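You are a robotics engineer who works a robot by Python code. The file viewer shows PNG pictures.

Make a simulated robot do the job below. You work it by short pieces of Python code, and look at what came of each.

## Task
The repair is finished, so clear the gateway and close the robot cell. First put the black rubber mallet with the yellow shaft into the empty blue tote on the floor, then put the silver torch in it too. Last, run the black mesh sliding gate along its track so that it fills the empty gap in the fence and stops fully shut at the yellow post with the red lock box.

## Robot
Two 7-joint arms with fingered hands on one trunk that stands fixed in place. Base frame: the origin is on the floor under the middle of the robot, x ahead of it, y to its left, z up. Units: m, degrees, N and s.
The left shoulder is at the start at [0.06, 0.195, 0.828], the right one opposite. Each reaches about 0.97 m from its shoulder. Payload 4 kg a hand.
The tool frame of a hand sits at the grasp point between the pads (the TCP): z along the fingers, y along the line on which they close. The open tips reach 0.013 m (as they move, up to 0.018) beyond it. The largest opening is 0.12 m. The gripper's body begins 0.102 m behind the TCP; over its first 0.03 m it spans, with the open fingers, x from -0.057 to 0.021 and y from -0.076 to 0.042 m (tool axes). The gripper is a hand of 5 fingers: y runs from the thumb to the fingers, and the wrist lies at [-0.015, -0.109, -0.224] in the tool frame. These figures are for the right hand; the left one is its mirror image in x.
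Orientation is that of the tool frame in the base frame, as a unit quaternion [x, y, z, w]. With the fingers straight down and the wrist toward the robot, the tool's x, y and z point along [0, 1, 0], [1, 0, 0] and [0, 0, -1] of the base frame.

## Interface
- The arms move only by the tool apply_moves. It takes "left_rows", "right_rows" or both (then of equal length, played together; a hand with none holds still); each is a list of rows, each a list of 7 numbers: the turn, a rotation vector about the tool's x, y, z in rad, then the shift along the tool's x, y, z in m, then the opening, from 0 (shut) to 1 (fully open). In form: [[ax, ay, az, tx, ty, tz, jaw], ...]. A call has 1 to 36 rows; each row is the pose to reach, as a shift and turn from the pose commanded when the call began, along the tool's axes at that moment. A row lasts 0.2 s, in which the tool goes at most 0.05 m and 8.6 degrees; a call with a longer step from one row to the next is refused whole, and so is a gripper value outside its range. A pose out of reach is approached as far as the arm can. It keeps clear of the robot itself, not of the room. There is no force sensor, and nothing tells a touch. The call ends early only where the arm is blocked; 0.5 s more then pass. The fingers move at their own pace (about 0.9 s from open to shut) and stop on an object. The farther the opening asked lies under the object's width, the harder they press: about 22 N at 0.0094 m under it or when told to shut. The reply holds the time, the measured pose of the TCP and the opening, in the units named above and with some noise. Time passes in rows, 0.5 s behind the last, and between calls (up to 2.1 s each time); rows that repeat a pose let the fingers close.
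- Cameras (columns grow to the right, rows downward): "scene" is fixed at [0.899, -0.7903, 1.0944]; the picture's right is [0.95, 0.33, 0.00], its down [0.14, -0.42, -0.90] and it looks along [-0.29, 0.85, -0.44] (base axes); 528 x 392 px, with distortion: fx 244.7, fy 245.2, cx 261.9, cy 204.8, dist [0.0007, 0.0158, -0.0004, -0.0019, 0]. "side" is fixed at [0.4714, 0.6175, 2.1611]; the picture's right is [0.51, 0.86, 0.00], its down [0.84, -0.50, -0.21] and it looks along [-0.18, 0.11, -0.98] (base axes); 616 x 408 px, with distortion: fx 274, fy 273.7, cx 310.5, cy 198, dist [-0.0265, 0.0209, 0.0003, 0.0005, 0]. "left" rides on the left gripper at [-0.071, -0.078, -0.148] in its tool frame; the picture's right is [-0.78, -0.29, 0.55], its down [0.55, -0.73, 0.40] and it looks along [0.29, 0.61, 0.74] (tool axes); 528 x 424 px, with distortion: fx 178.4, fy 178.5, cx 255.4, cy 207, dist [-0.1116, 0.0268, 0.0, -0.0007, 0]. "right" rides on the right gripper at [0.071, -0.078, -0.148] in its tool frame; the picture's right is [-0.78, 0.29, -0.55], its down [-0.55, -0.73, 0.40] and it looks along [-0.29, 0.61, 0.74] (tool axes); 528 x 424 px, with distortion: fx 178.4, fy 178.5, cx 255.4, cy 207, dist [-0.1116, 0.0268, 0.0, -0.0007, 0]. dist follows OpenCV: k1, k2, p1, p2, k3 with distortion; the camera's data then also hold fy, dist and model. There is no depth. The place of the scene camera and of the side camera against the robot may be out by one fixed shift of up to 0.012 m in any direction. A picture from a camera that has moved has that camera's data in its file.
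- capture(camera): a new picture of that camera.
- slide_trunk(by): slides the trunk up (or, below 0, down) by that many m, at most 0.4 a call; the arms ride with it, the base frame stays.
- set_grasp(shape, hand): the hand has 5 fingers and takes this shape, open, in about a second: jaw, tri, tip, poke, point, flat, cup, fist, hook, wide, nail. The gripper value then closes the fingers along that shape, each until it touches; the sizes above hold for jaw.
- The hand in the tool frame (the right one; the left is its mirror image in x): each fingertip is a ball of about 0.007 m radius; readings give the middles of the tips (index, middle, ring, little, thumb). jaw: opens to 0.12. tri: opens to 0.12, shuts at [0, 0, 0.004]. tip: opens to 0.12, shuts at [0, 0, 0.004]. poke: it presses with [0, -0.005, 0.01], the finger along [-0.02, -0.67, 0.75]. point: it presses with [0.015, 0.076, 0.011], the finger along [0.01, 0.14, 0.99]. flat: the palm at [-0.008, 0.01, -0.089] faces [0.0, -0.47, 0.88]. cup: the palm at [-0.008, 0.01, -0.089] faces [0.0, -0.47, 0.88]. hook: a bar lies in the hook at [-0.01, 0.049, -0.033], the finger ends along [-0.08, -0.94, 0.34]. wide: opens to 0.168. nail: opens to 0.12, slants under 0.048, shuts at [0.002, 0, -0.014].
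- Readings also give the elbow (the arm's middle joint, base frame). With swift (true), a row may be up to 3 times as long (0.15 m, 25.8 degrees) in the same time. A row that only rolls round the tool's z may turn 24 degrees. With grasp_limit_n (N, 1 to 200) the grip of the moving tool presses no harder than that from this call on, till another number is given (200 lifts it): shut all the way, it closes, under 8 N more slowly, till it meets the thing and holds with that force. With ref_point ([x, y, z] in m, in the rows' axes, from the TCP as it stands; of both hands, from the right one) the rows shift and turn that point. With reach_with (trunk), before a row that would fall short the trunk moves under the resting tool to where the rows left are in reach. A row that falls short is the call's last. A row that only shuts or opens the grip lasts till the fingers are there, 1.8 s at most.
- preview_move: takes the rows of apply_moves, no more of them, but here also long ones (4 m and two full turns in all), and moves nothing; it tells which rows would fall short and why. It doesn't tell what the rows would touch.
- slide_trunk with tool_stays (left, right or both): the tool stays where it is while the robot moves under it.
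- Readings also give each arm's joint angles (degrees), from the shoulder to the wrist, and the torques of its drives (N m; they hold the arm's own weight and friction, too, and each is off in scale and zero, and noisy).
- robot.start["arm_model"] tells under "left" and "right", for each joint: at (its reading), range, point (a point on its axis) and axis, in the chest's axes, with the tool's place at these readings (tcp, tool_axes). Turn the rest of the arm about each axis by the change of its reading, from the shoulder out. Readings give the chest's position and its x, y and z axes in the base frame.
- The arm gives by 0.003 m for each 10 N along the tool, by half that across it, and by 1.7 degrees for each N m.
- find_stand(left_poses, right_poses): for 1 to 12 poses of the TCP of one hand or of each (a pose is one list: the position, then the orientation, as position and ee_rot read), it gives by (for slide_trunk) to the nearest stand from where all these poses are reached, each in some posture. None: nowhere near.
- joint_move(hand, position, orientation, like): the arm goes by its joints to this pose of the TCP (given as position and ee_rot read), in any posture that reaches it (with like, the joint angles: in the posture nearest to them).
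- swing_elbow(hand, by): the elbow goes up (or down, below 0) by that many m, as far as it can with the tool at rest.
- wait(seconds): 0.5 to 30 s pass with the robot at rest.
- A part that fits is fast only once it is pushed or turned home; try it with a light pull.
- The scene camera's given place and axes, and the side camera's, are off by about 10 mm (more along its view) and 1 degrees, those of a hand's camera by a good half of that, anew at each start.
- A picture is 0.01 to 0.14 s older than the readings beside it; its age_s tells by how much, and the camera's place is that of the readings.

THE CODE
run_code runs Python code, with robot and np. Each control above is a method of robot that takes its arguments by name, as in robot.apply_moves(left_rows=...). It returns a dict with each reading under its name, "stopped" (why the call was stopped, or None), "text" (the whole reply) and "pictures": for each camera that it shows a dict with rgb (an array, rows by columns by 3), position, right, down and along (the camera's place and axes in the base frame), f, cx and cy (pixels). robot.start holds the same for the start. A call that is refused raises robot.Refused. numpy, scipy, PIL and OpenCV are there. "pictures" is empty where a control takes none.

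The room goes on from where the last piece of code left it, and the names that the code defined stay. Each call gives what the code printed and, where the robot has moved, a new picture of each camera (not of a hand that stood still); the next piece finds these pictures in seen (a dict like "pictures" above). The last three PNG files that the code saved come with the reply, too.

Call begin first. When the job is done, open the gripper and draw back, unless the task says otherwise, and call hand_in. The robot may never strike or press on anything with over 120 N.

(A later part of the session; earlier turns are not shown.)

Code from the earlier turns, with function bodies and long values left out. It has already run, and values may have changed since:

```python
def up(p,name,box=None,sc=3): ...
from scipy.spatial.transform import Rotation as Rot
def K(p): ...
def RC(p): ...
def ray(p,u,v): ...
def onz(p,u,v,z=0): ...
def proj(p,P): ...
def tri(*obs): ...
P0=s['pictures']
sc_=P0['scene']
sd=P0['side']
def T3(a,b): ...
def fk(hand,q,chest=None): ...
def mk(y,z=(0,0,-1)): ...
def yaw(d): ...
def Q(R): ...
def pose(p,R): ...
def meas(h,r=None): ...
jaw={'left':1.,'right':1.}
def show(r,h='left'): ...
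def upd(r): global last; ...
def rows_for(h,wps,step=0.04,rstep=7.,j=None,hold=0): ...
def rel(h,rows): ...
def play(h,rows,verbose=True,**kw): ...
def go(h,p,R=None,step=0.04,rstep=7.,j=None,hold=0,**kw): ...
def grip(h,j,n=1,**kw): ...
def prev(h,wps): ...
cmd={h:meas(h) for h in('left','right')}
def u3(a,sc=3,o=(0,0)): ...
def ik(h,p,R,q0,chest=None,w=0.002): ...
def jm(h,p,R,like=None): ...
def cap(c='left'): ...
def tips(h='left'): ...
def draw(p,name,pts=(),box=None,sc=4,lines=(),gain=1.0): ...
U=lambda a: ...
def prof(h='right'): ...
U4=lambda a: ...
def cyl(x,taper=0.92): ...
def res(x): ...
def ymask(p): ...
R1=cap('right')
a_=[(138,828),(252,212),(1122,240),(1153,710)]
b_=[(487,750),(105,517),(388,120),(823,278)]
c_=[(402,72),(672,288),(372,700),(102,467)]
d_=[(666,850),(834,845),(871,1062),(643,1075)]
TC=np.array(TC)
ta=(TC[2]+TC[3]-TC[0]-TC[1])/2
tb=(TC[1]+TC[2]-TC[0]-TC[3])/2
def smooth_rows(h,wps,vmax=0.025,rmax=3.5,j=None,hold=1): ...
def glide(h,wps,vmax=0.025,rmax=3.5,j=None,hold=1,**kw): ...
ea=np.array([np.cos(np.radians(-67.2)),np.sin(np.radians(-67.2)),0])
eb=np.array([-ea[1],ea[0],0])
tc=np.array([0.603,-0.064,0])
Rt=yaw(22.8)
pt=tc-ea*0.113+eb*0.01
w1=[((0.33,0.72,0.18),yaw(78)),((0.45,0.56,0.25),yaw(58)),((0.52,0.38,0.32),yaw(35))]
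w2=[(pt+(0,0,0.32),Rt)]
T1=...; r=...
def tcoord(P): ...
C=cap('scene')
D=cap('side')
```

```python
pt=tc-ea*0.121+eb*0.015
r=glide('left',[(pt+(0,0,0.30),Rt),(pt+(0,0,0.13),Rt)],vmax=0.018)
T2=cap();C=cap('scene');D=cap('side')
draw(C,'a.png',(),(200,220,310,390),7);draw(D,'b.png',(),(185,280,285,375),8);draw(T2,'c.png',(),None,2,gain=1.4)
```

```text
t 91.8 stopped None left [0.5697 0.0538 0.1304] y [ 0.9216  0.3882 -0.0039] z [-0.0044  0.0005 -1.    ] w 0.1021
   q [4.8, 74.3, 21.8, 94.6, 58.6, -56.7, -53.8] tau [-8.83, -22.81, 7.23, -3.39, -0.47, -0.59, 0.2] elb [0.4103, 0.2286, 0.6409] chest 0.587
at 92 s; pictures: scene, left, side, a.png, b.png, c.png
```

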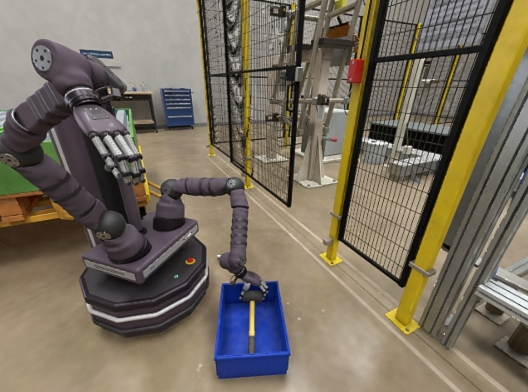

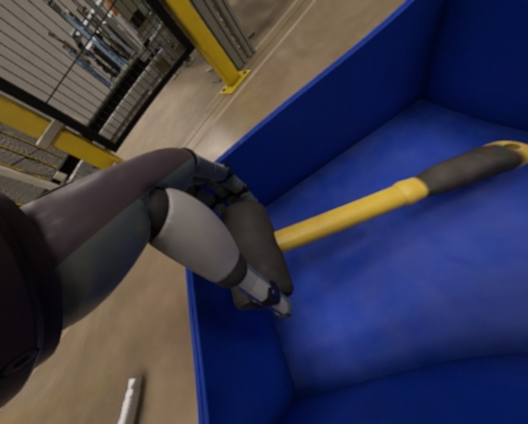

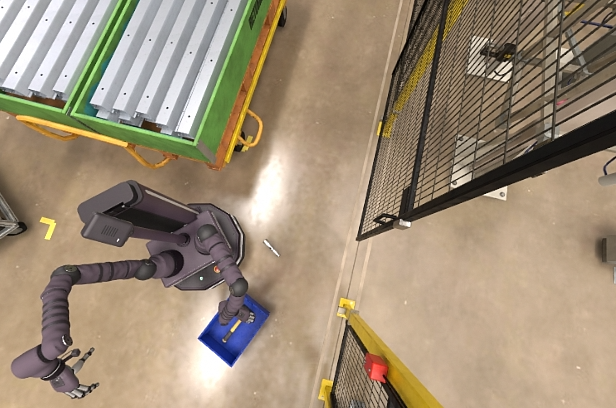

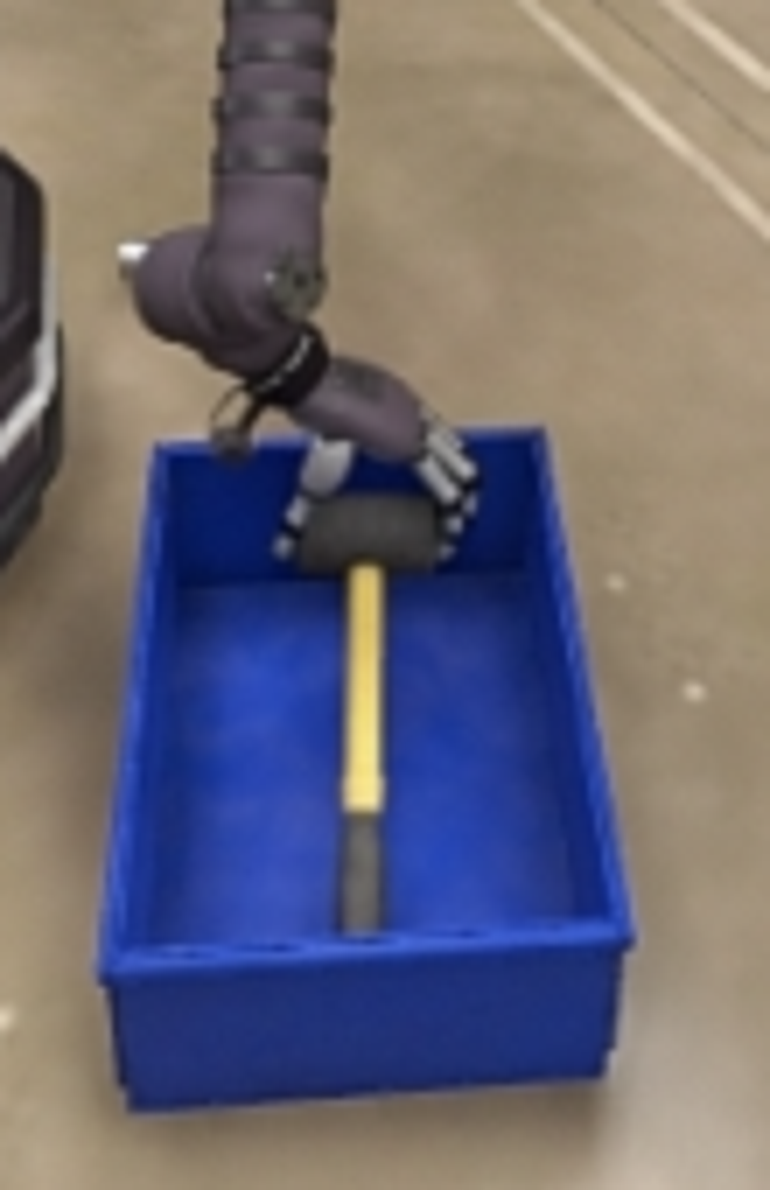

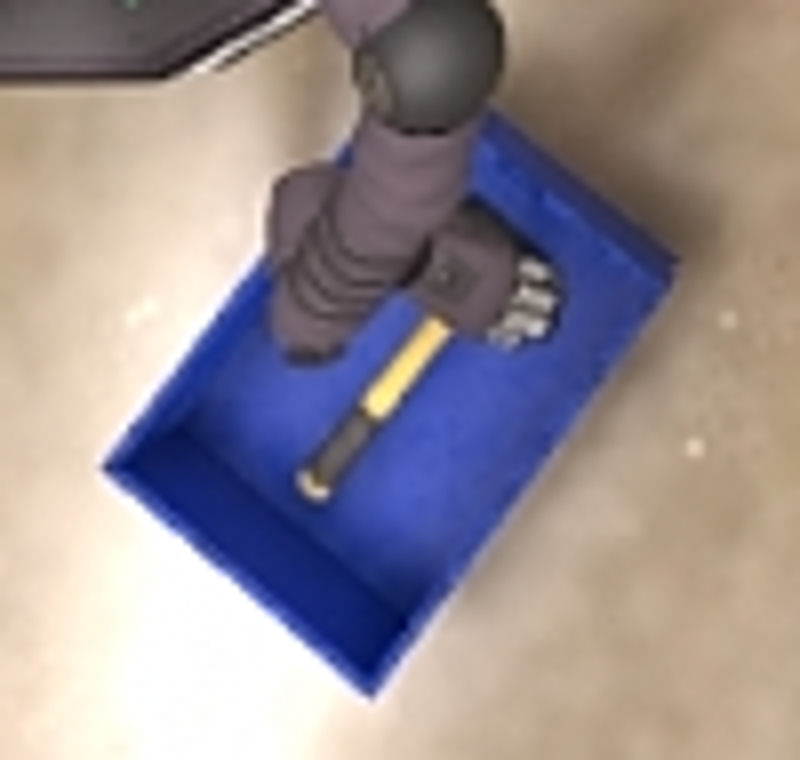

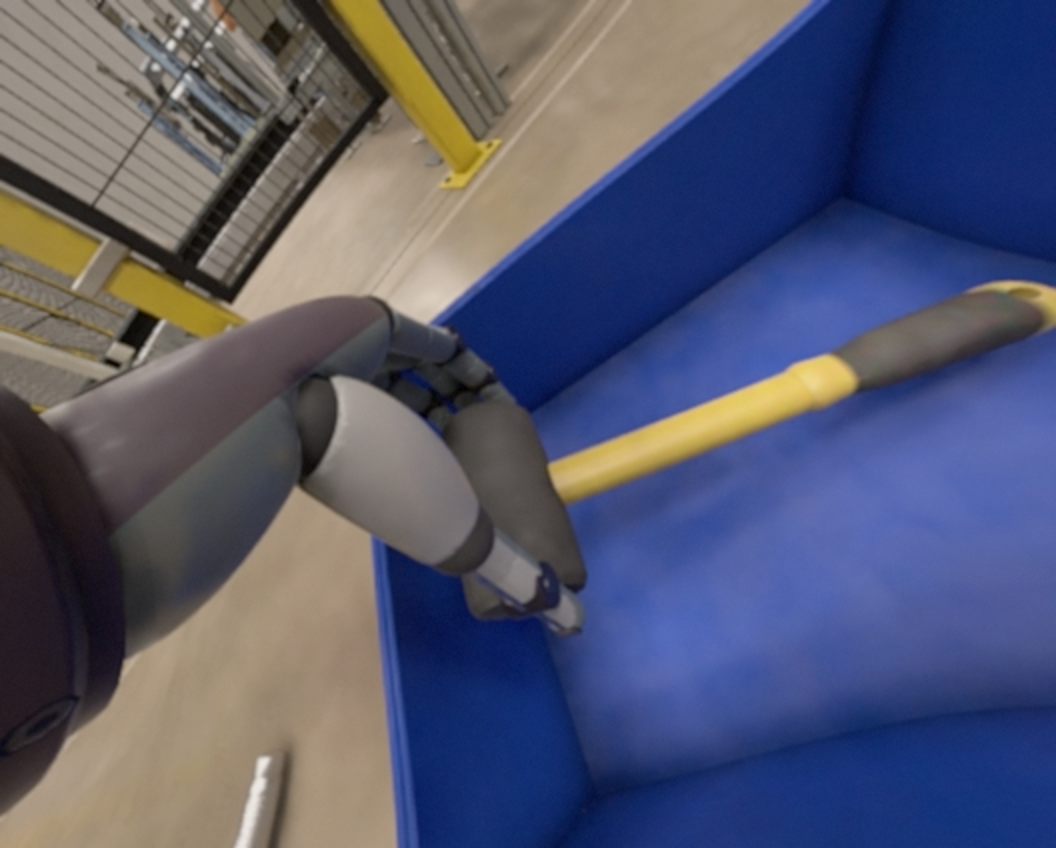

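```python
for z in (0.07,0.052,0.046,0.042):
    r=glide('left',[(pt+(0,0,z),Rt)],vmax=0.009)
T2=cap();C=cap('scene');D=cap('side')
draw(C,'a.png',(),(200,220,310,390),7);draw(T2,'c.png',(),None,2,gain=1.4)
```

```text
t 94.3 stopped None left [0.5695 0.0526 0.0715] y [ 0.9216  0.3882 -0.0033] z [-0.0022 -0.0033 -1.    ] w 0.102
   q [5.4, 82.6, 19.8, 88.0, 53.6, -55.2, -51.2] tau [-9.02, -22.33, 7.05, -2.46, -0.46, -0.65, 0.08] elb [0.4127, 0.2189, 0.5909] chest 0.5872
t 95.8 stopped None left [0.5696 0.0532 0.0524] y [ 0.9233  0.3841 -0.0039] z [-0.0044  0.0006 -1.    ] w 0.1097
   q [5.3, 85.0, 18.9, 85.6, 52.8, -54.6, -51.1] tau [-8.79, -22.3, 6.72, -3.05, -0.48, -0.71, 0.15] elb [0.4152, 0.2136, 0.5773] chest 0.5872
t 96.9 stopped None left [0.5699 0.0538 0.0465] y [ 0.9233  0.3841 -0.0039] z [-0.0044  0.0006 -1.    ] w 0.1094
   q [5.4, 85.8, 18.7, 84.8, 52.4, -54.3, -51.0] tau [-8.51, -22.78, 6.39, -2.58, -0.45, -0.63, 0.19] elb [0.4142, 0.2105, 0.5723] chest 0.5873
t 98.0 stopped None left [0.5701 0.0524 0.0462] y [0.9233 0.3841 0.    ] z [ 0.  0. -1.] w 0.1093
   q [6.2, 86.8, 19.4, 84.2, 51.1, -55.0, -51.1] tau [-6.34, -17.36, 4.97, -1.53, -0.07, -0.07, 0.14] elb [0.4123, 0.2141, 0.5683] chest 0.5917
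at 98 s; pictures: scene, left, side, a.png, c.png
```

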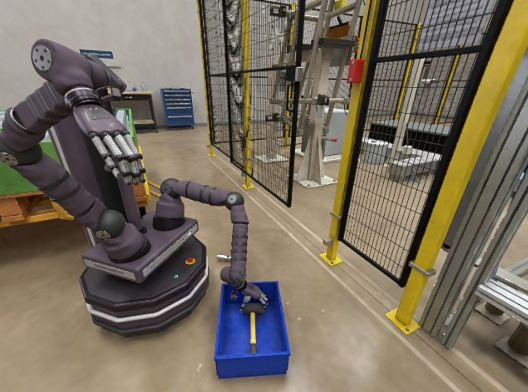

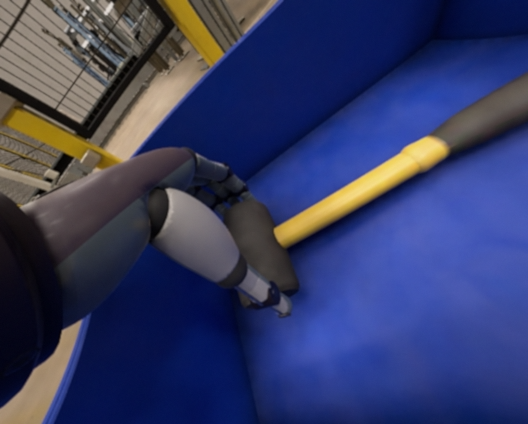

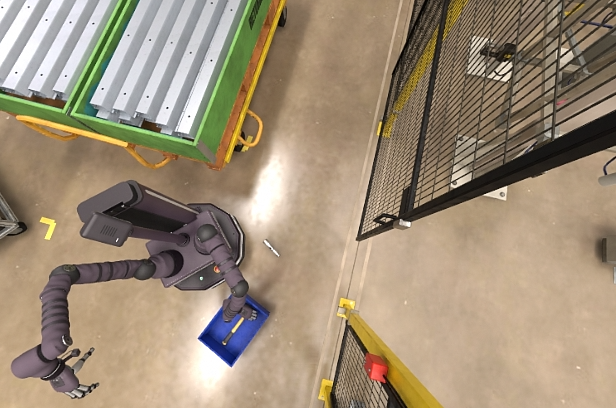

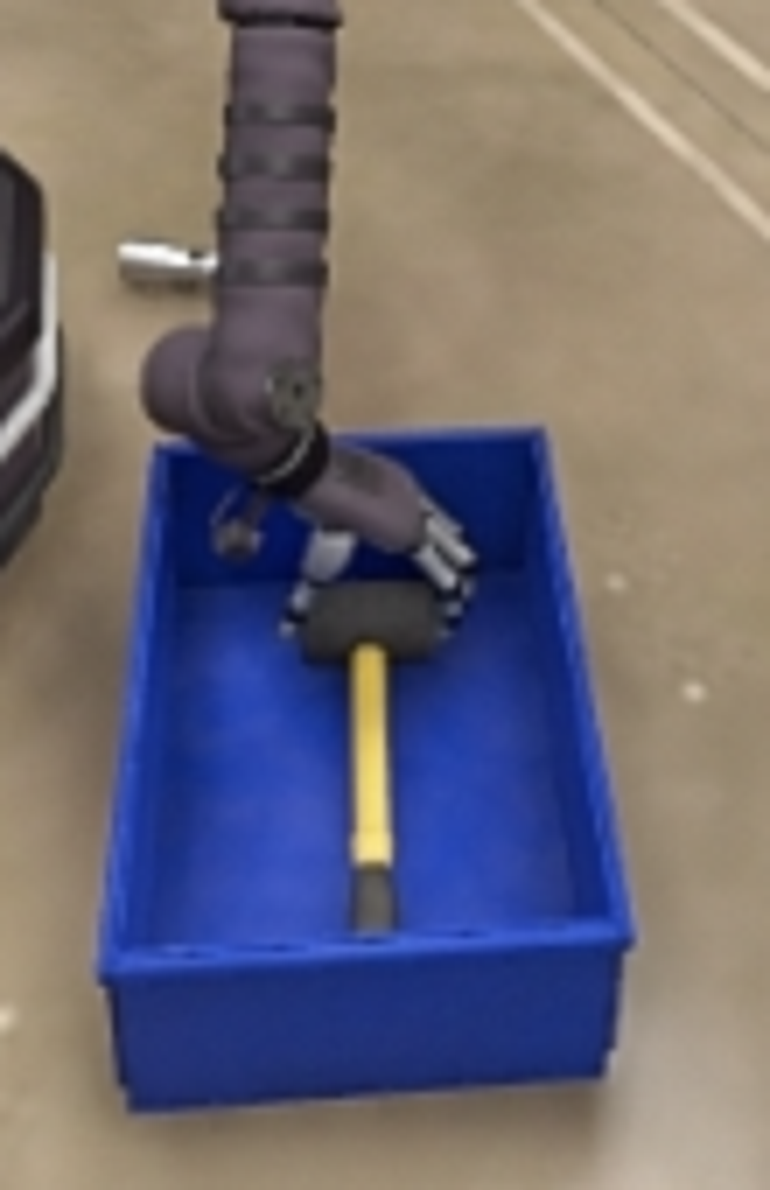

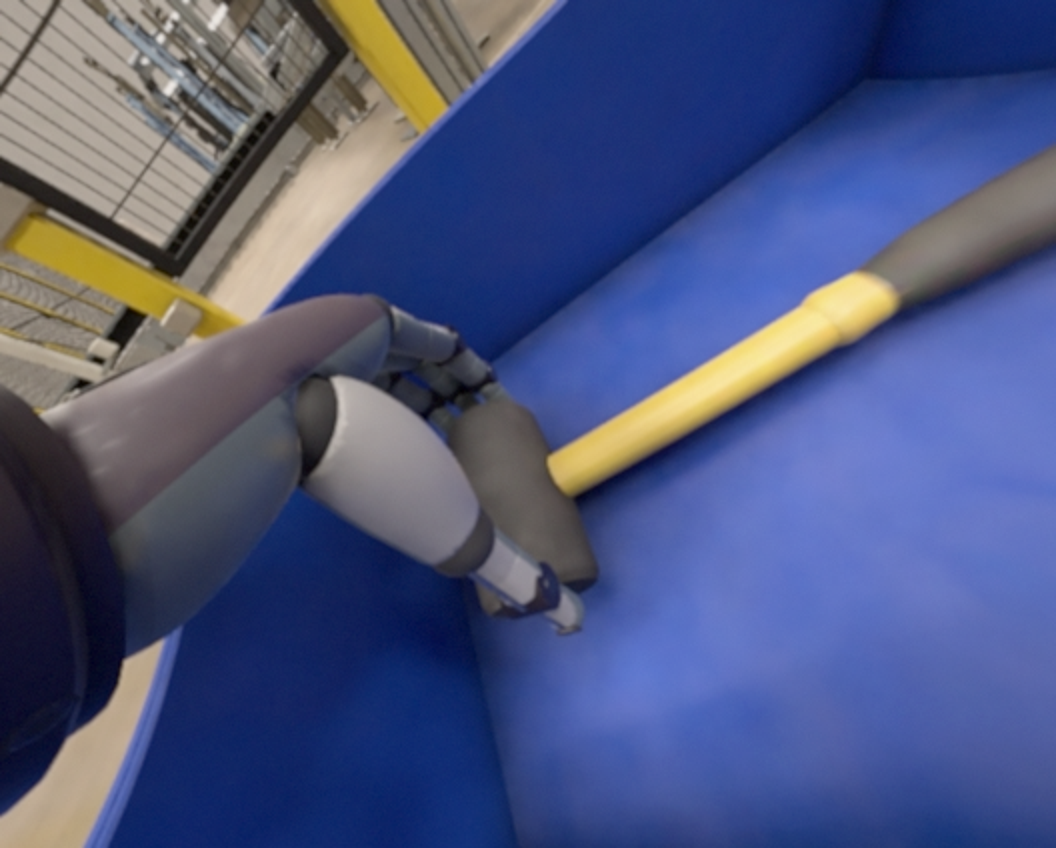

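```python
r=go('left',pt+(0,0,0.045),Rt,step=0.003)
r=grip('left',0.78,2)
r=glide('left',[(pt+(0,0,0.28),Rt)],vmax=0.03)
T3_=cap();draw(T3_,'a.png',(),None,2,gain=1.3)
w=[((0.48,0.35,0.28),yaw(55)),((0.28,0.46,0.22),yaw(100))]
r=prev('left',w+[((0.26,0.41,0.02),yaw(103))])
r=glide('left',w,vmax=0.04,rmax=6)
r=upd(robot.set_grasp(shape='jaw',hand='left'));jaw['left']=1.
F1=cap();draw(F1,'b.png',tips(),None,3)
```

```text
t 98.6 stopped None left [0.5701 0.0525 0.0466] y [0.9233 0.3841 0.    ] z [ 0.  0. -1.] w 0.1094
   q [6.2, 86.7, 19.5, 84.4, 51.3, -55.0, -51.2] tau [-7.1, -20.19, 5.48, -1.71, 0.09, -0.26, 0.06] elb [0.4152, 0.2152, 0.5681] chest 0.5914
t 100.2 stopped None left [0.57   0.0537 0.0447] y [ 0.9205  0.3908 -0.0033] z [-0.005   0.0033 -1.    ] w 0.1323
   q [6.2, 86.9, 19.5, 84.0, 51.7, -55.0, -51.6] tau [-7.84, -21.09, 5.93, -2.05, -0.2, -0.48, 0.04] elb [0.4146, 0.2131, 0.5672] chest 0.5915
t 102.9 stopped None left [0.5698 0.0532 0.2792] y [0.9216 0.3882 0.0006] z [-0.0006  0.0028 -1.    ] w 0.1315
   q [5.0, 55.1, 29.0, 104.0, 73.8, -58.7, -65.3] tau [-7.08, -20.43, 7.2, -4.56, -0.12, -0.2, 0.0] elb [0.3688, 0.2655, 0.7511] chest 0.5872
every row is in reach
left fingertips at the last pose, as now bent (base frame): [[0.25, 0.482, 0.018], [0.233, 0.479, 0.019], [0.217, 0.475, 0.023], [0.203, 0.468, 0.038], [0.276, 0.34, 0.022]]
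t 107.2 stopped None left [0.2803 0.4608 0.2208] y [-0.1694  0.9855 -0.0022] z [ 0.0022 -0.0018 -1.    ] w 0.1315
   q [45.9, 34.9, 9.4, 131.1, 68.4, -55.2, -14.2] tau [-3.55, -16.24, 2.18, -1.34, 0.01, -0.74, 0.05] elb [0.2251, 0.4375, 0.7841] chest 0.5885
at 108 s; pictures: scene, left, side, a.png, b.png
```

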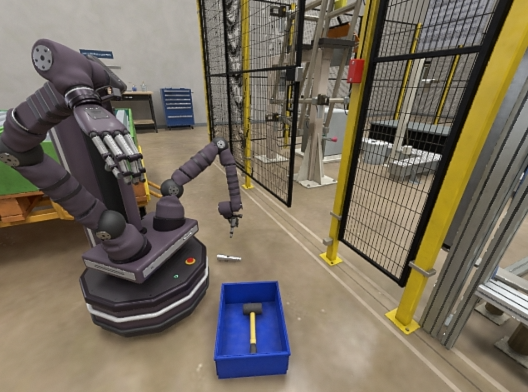

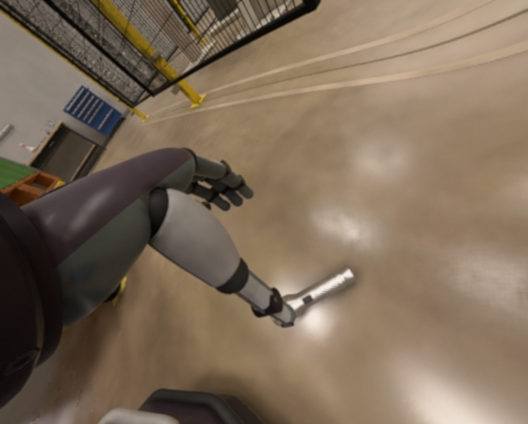

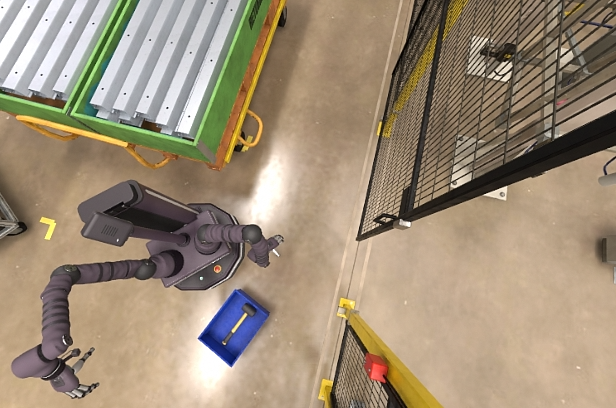

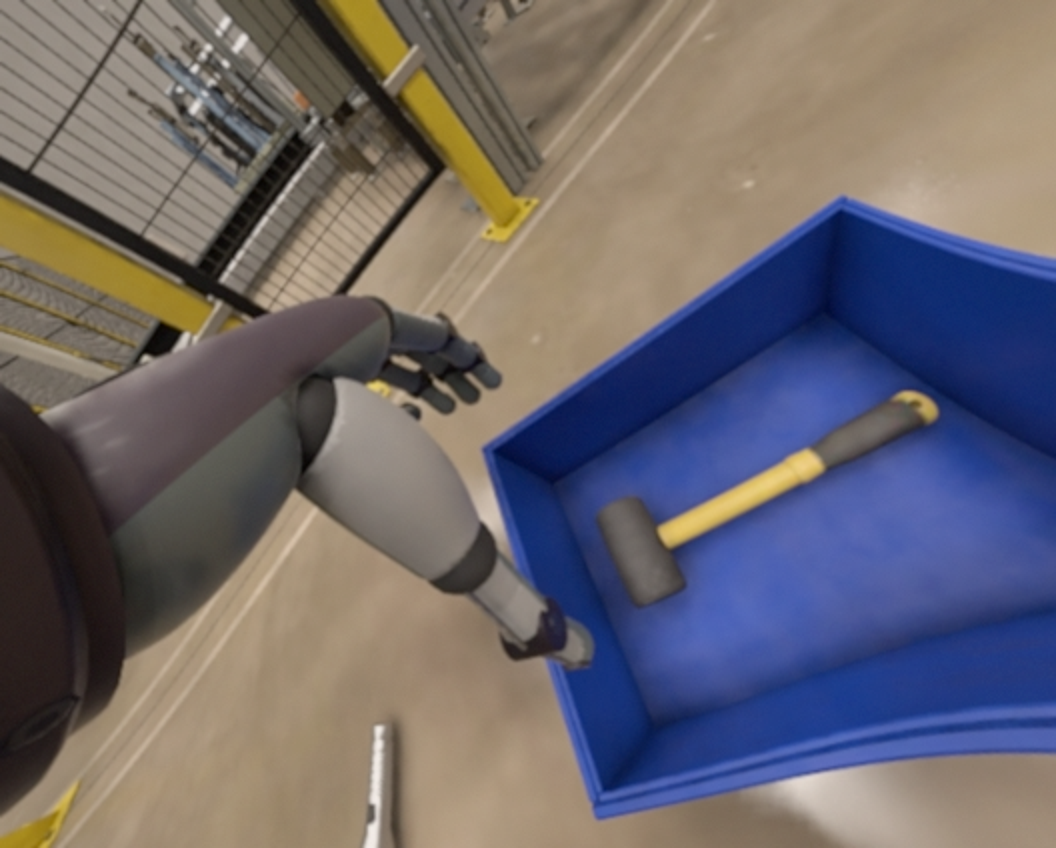

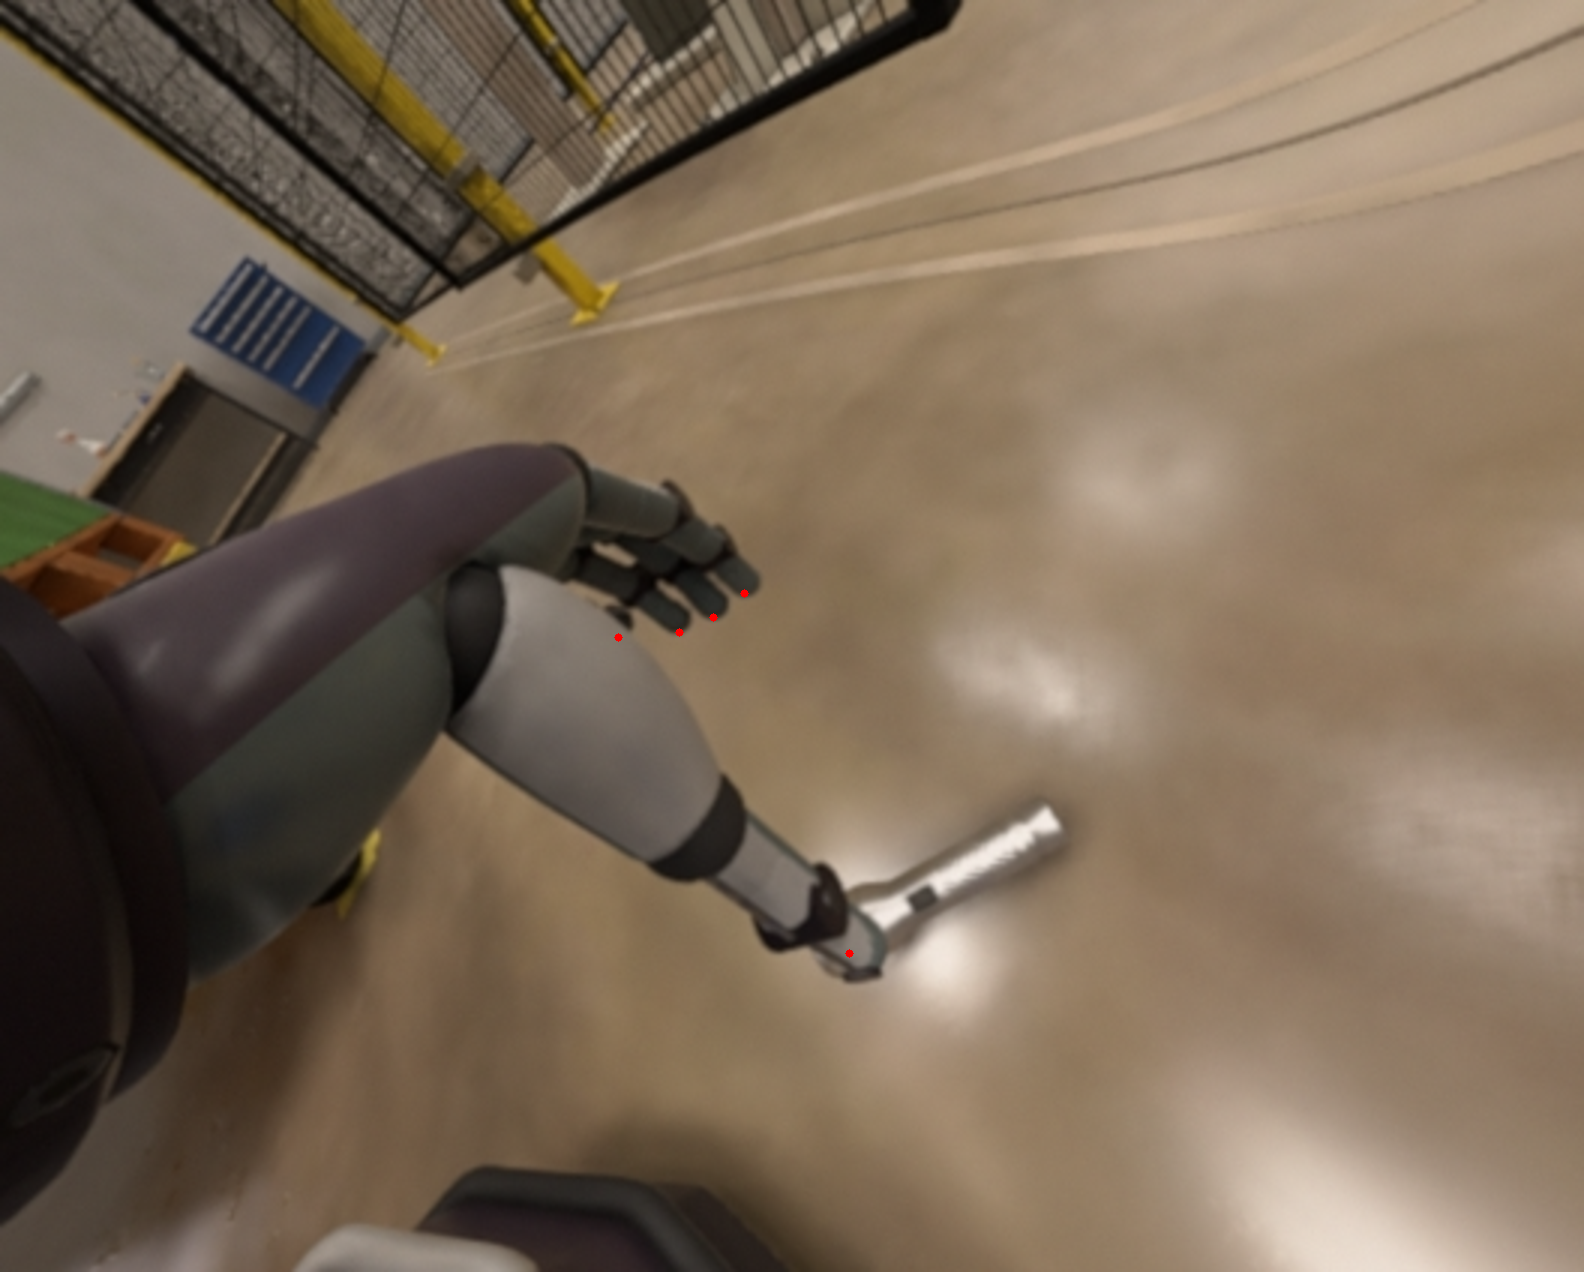

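```python
print(onz(F1,*u3((1050,822)),0.014),onz(F1,*u3((922,898)),0.03))
print('base',[onz(F1,*u3(a),0.04) for a in[(480,1168),(640,1185),(710,1190)]])
r=glide('left',[((0.26,0.41,0.11),yaw(103))],vmax=0.03,rmax=6)
F2=cap();draw(F2,'b.png',tips(),(200,150,440,370),6)
C=cap('scene');draw(C,'a.png',(),(150,170,290,300),7)
```

```text
[0.3356 0.4389 0.014 ] [0.2533 0.4159 0.03  ]
base [array([-0.1553,  0.284 ,  0.04  ]), array([0.0235, 0.2812, 0.04  ]), array([0.082 , 0.2809, 0.04  ])]
t 110.3 stopped None left [0.2595 0.4114 0.1104] y [-0.2225  0.9749 -0.0015] z [-0.0037 -0.0024 -1.    ] w 0.1199
   q [46.1, 58.4, 9.8, 125.1, 59.5, -65.3, 3.3] tau [-4.89, -16.74, 2.77, 1.38, 0.54, -0.75, 0.0] elb [0.2846, 0.4599, 0.6548] chest 0.5879
at 110 s; pictures: scene, left, side, b.png, a.png
```

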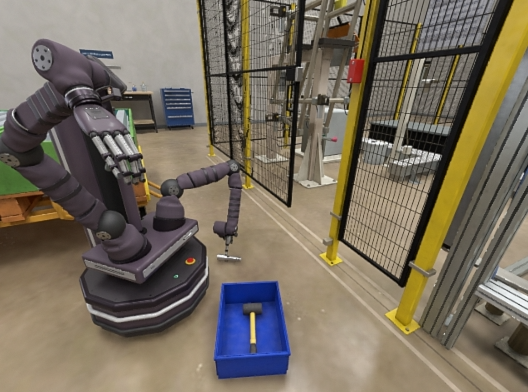

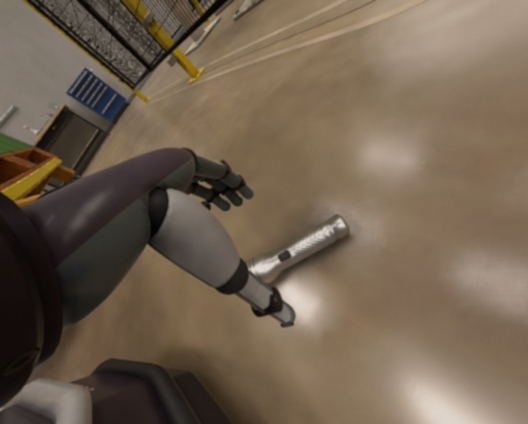

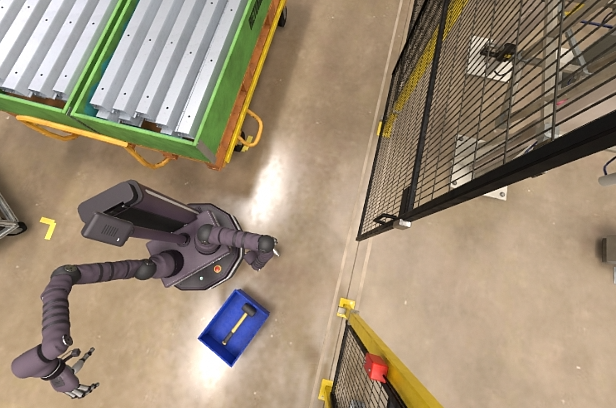

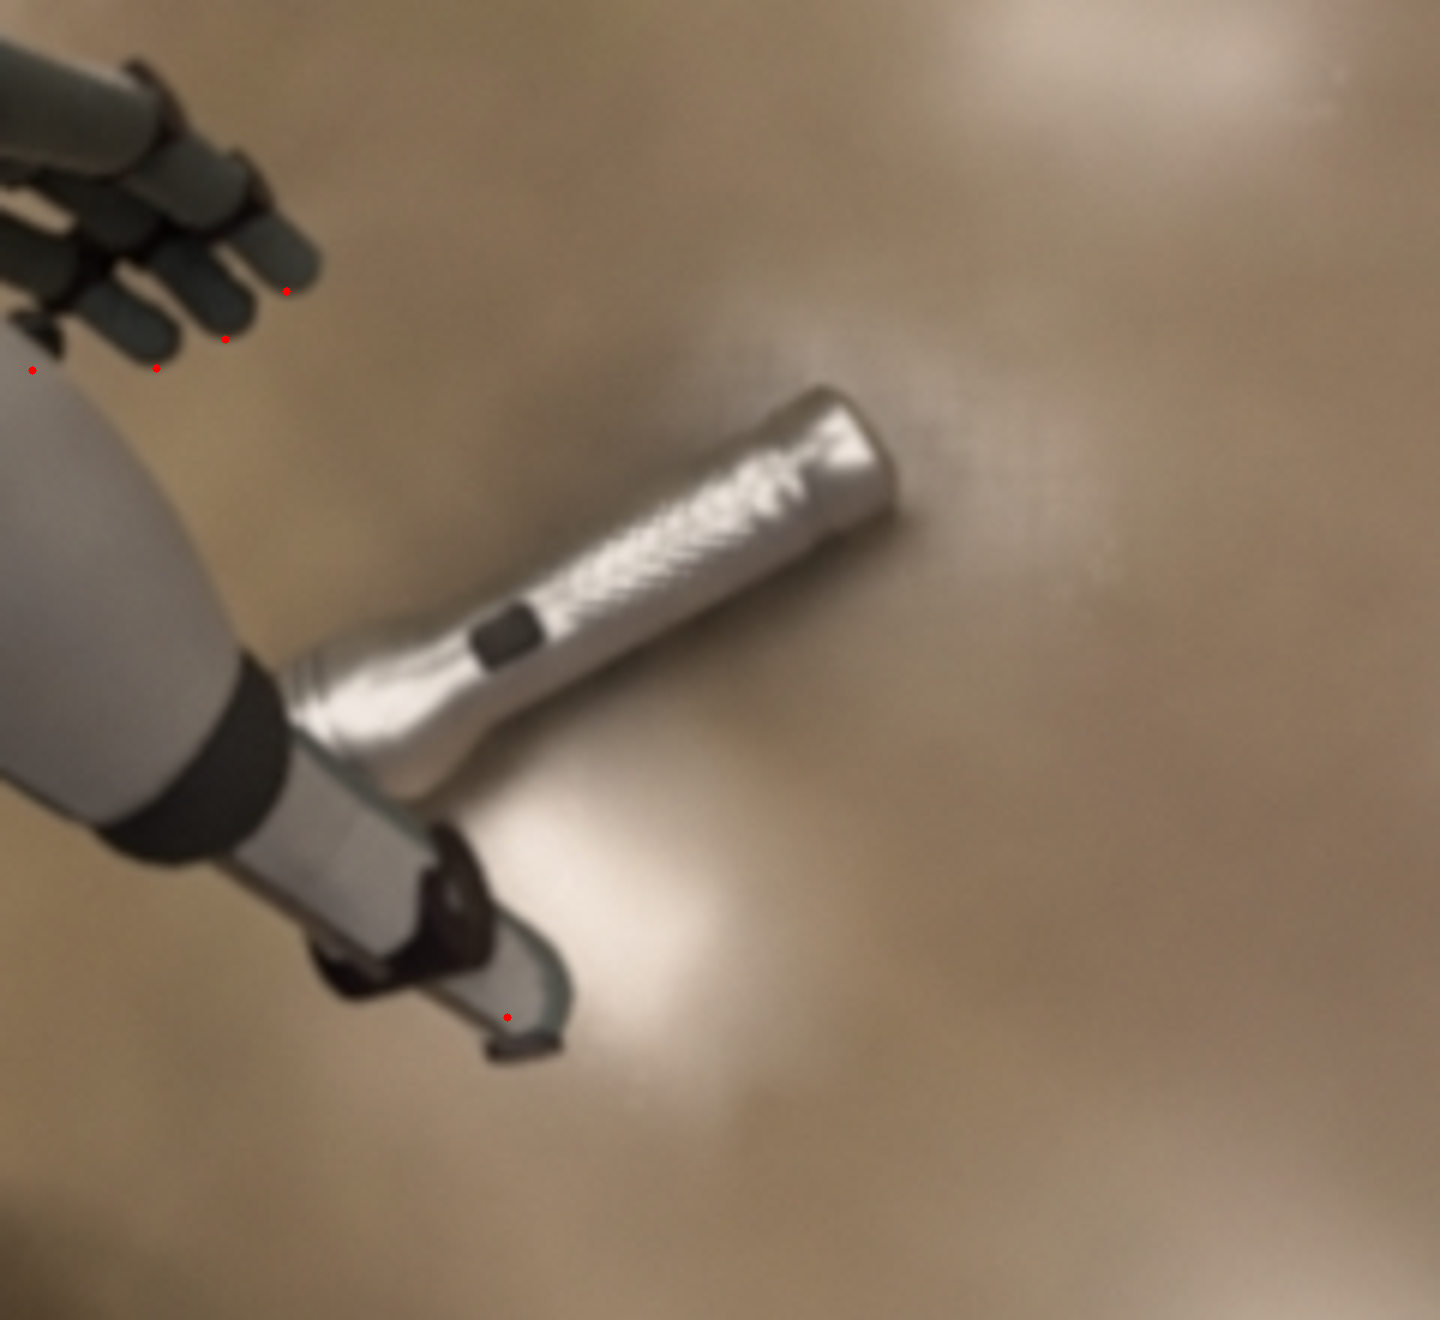

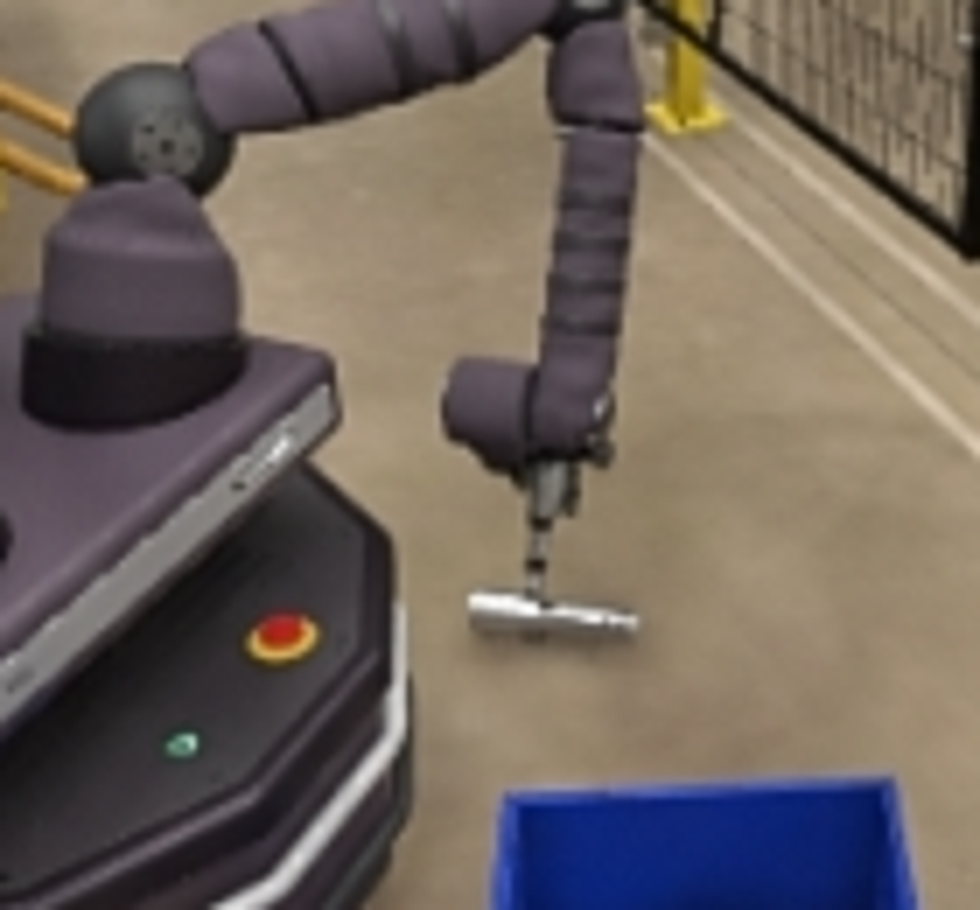

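```python
r=glide('left',[((0.215,0.43,0.12),yaw(103))],vmax=0.02)
F3=cap();draw(F3,'b.png',tips(),(220,150,460,370),6)
U6=lambda a:u3(a,6,(200,150))
print('switch',tri((F2,*U6((507,637))),(F1,*u3((922,898)))))
for z in (0.015,0.02): print(z,[onz(F2,*U6(a),z) for a in[(822,385),(897,510),(620,560),(690,617),(560,590),(330,645),(440,785)]])
for a in [(700,652),(733,705),(733,770),(690,832),(610,865)]: print('base top',onz(sd,*u3(a),0.2))
```

```text
t 111.8 stopped None left [0.2143 0.4299 0.1194] y [-0.2225  0.9749 -0.0035] z [-0.0035 -0.0044 -1.    ] w 0.1199
   q [49.3, 55.8, 6.2, 130.6, 52.7, -64.3, 7.3] tau [-3.66, -16.87, 1.32, 2.34, 0.46, -0.86, 0.08] elb [0.266, 0.4728, 0.664] chest 0.5879
switch (array([0.2587, 0.4151, 0.0456]), array([0.0004, 0.0004]))
0.015 [array([0.3356, 0.4591, 0.015 ]), array([0.3407, 0.4259, 0.015 ]), array([0.2787, 0.4344, 0.015 ]), array([0.2912, 0.4167, 0.015 ]), array([0.2624, 0.4318, 0.015 ]), array([0.1955, 0.4357, 0.015 ]), array([0.2222, 0.3939, 0.015 ])]
0.02 [array([0.3358, 0.4569, 0.02  ]), array([0.3408, 0.4243, 0.02  ]), array([0.2801, 0.4327, 0.02  ]), array([0.2924, 0.4154, 0.02  ]), array([0.2642, 0.4301, 0.02  ]), array([0.1986, 0.434 , 0.02  ]), array([0.2248, 0.393 , 0.02  ])]
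base top [-0.0571  0.2779  0.2   ]
base top [0.0961 0.2878 0.2   ]
base top [0.2305 0.2175 0.2   ]
base top [0.3047 0.0665 0.2   ]
base top [ 0.2772 -0.1258  0.2   ]
at 112 s; pictures: scene, left, side, b.png
```

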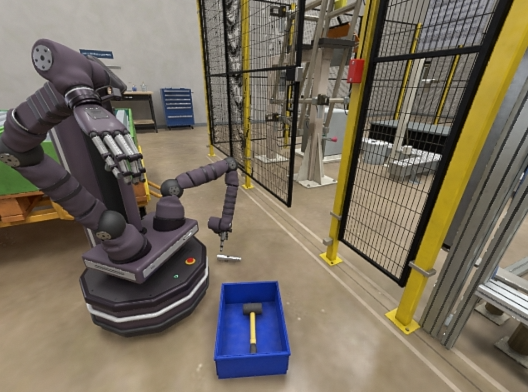

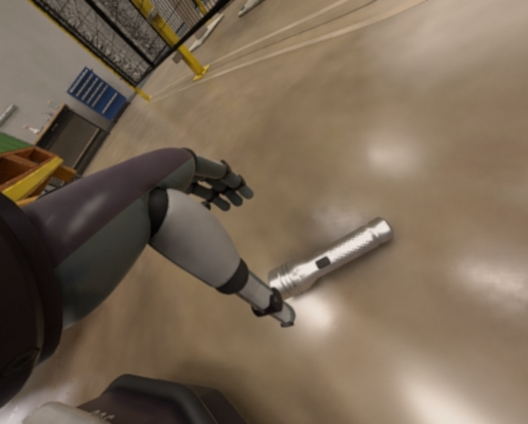

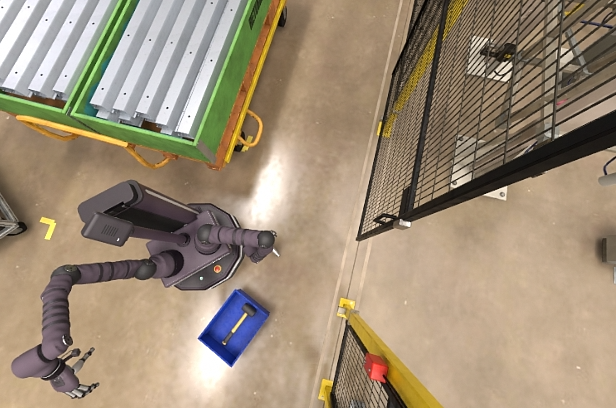

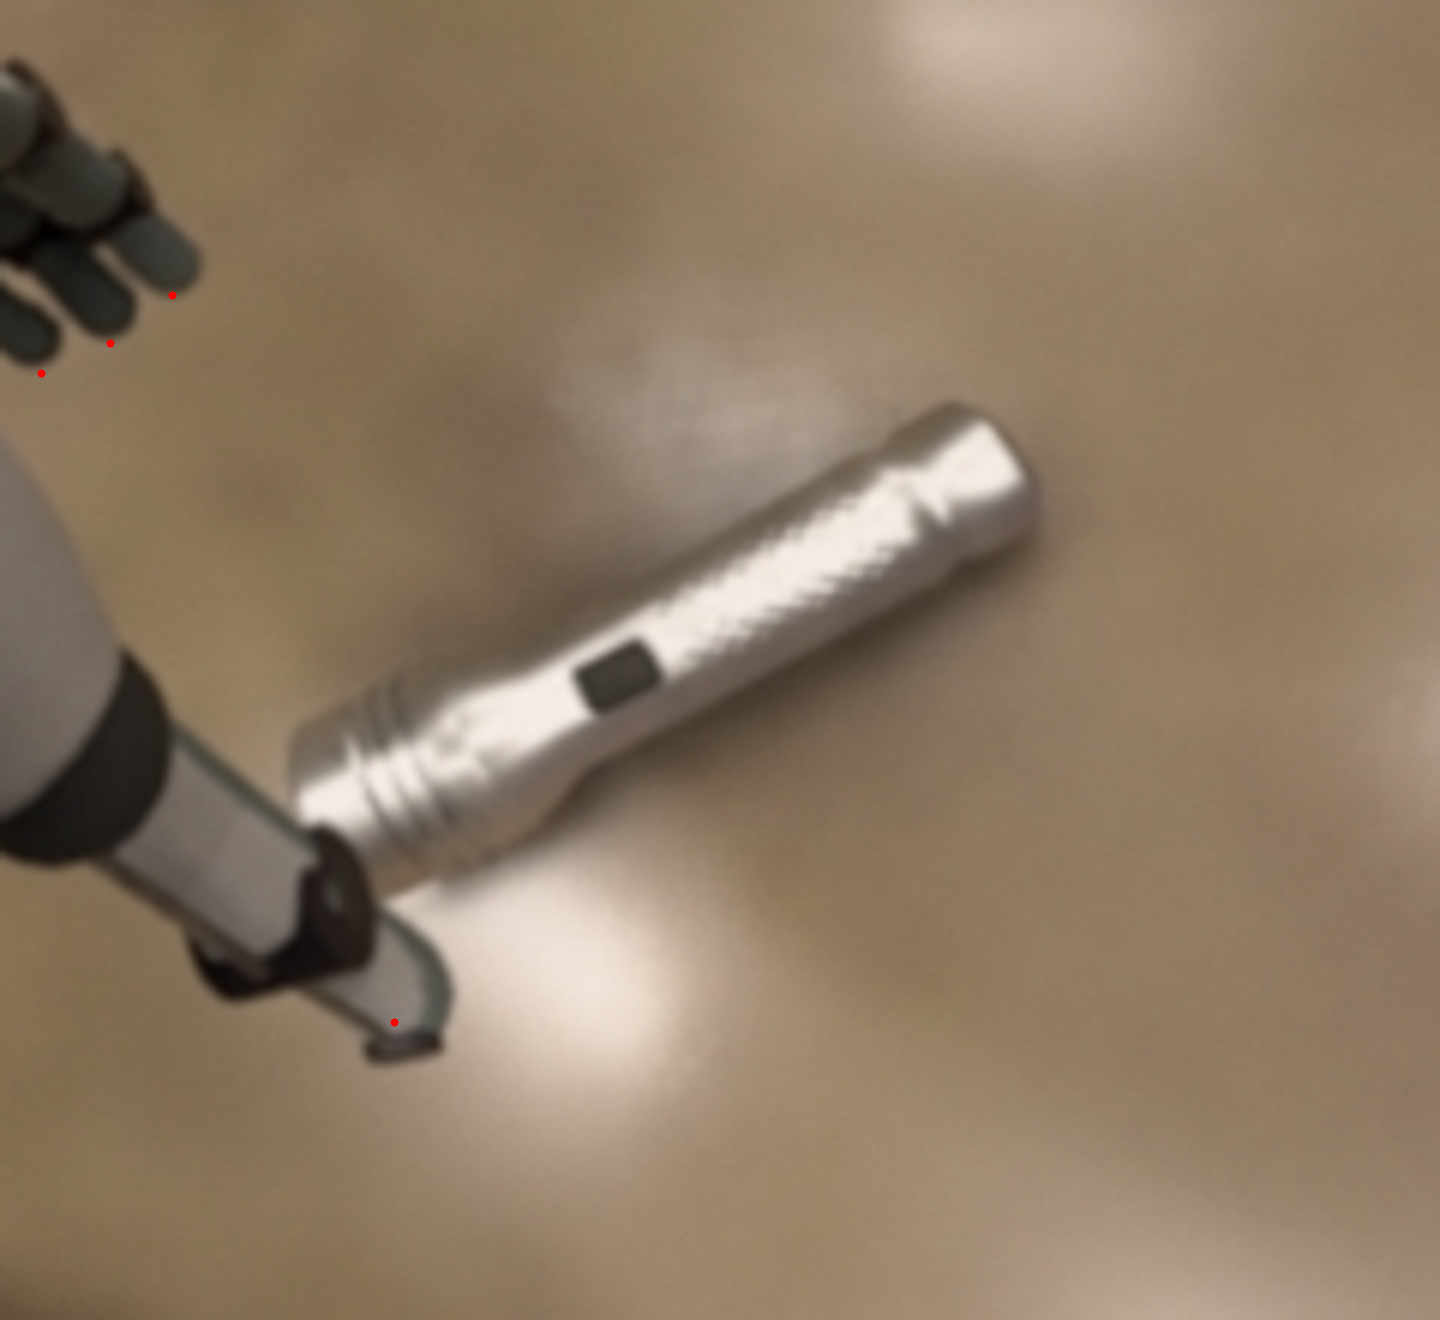

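```python
U7=lambda a:u3(a,6,(220,150))
print('switch',tri((F2,*U6((507,637))),(F1,*u3((922,898))),(F3,*U7((618,677)))))
print('tail',tri((F2,*U6((857,450))),(F3,*U7((992,465)))))
for z in (0.018,0.022):
    E=[onz(F3,*U7(a),z) for a in[(290,740),(385,897),(700,565),(765,675),(955,402),(1035,525)]]
    for i in (0,2,4): print(z,(E[i]+E[i+1])/2,np.linalg.norm(E[i]-E[i+1]))
r=upd(robot.set_grasp(shape='tri',hand='left'));jaw['left']=1.
Rf=yaw(104.5);corf=Rf@np.array([0.0033,-0.0038,0]);print(corf)
```

```text
switch (array([0.2564, 0.4164, 0.0408]), array([0.0008, 0.0011, 0.0013]))
tail (array([0.3377, 0.4424, 0.0144]), array([0.0007, 0.0007]))
0.018 [0.1757 0.4066 0.018 ] 0.04483013875724881
0.018 [0.278  0.4274 0.018 ] 0.026963102071127763
0.018 [0.3381 0.4427 0.018 ] 0.029542578217622583
0.022 [0.1777 0.406  0.022 ] 0.04411228225192858
0.022 [0.2783 0.4265 0.022 ] 0.02653134703396
0.022 [0.3376 0.4415 0.022 ] 0.02906951851838123
[-0.0022 -0.0045  0.    ]
at 113 s; pictures: scene, side
```

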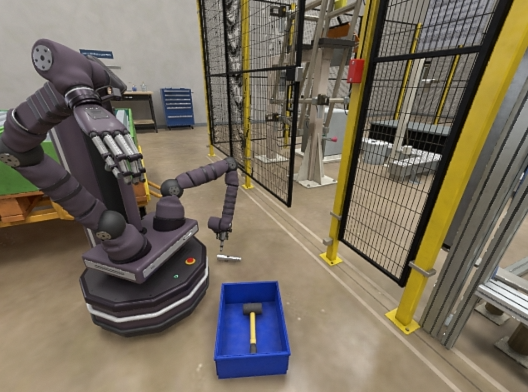

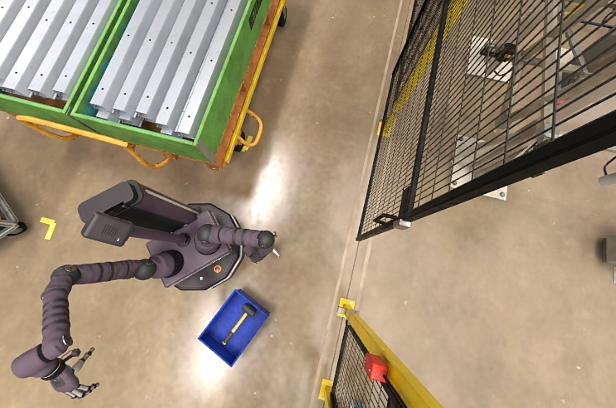

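```python
Rf=yaw(102.8);gf=np.array([0.251,0.4188,0.021])
r=glide('left',[(gf+(0,0,0.07),Rf)],vmax=0.02,j=0.55)
r=glide('left',[(gf,Rf)],vmax=0.01)
A=cap();draw(A,'a.png',tips(),(180,130,420,350),5)
C=cap('scene');draw(C,'b.png',(),(150,170,290,300),7)
```

```text
t 114.5 stopped None left [0.2499 0.419  0.0921] y [-0.2225  0.9749 -0.0035] z [-0.0035 -0.0044 -1.    ] w 0.064
   q [47.4, 61.5, 8.1, 122.8, 56.4, -64.7, 4.4] tau [-4.3, -16.72, 2.11, 1.51, 0.39, -0.71, 0.06] elb [0.2861, 0.463, 0.6344] chest 0.5907
t 117.0 stopped None left [0.2499 0.4178 0.022 ] y [-0.2225  0.9749 -0.0035] z [-0.0035 -0.0044 -1.    ] w 0.0639
   q [48.5, 72.0, 6.4, 113.1, 52.9, -64.4, 5.5] tau [-4.88, -16.87, 2.38, 1.75, 0.57, -0.88, 0.07] elb [0.2921, 0.4597, 0.5649] chest 0.5864
at 117 s; pictures: scene, left, side, a.png, b.png
```

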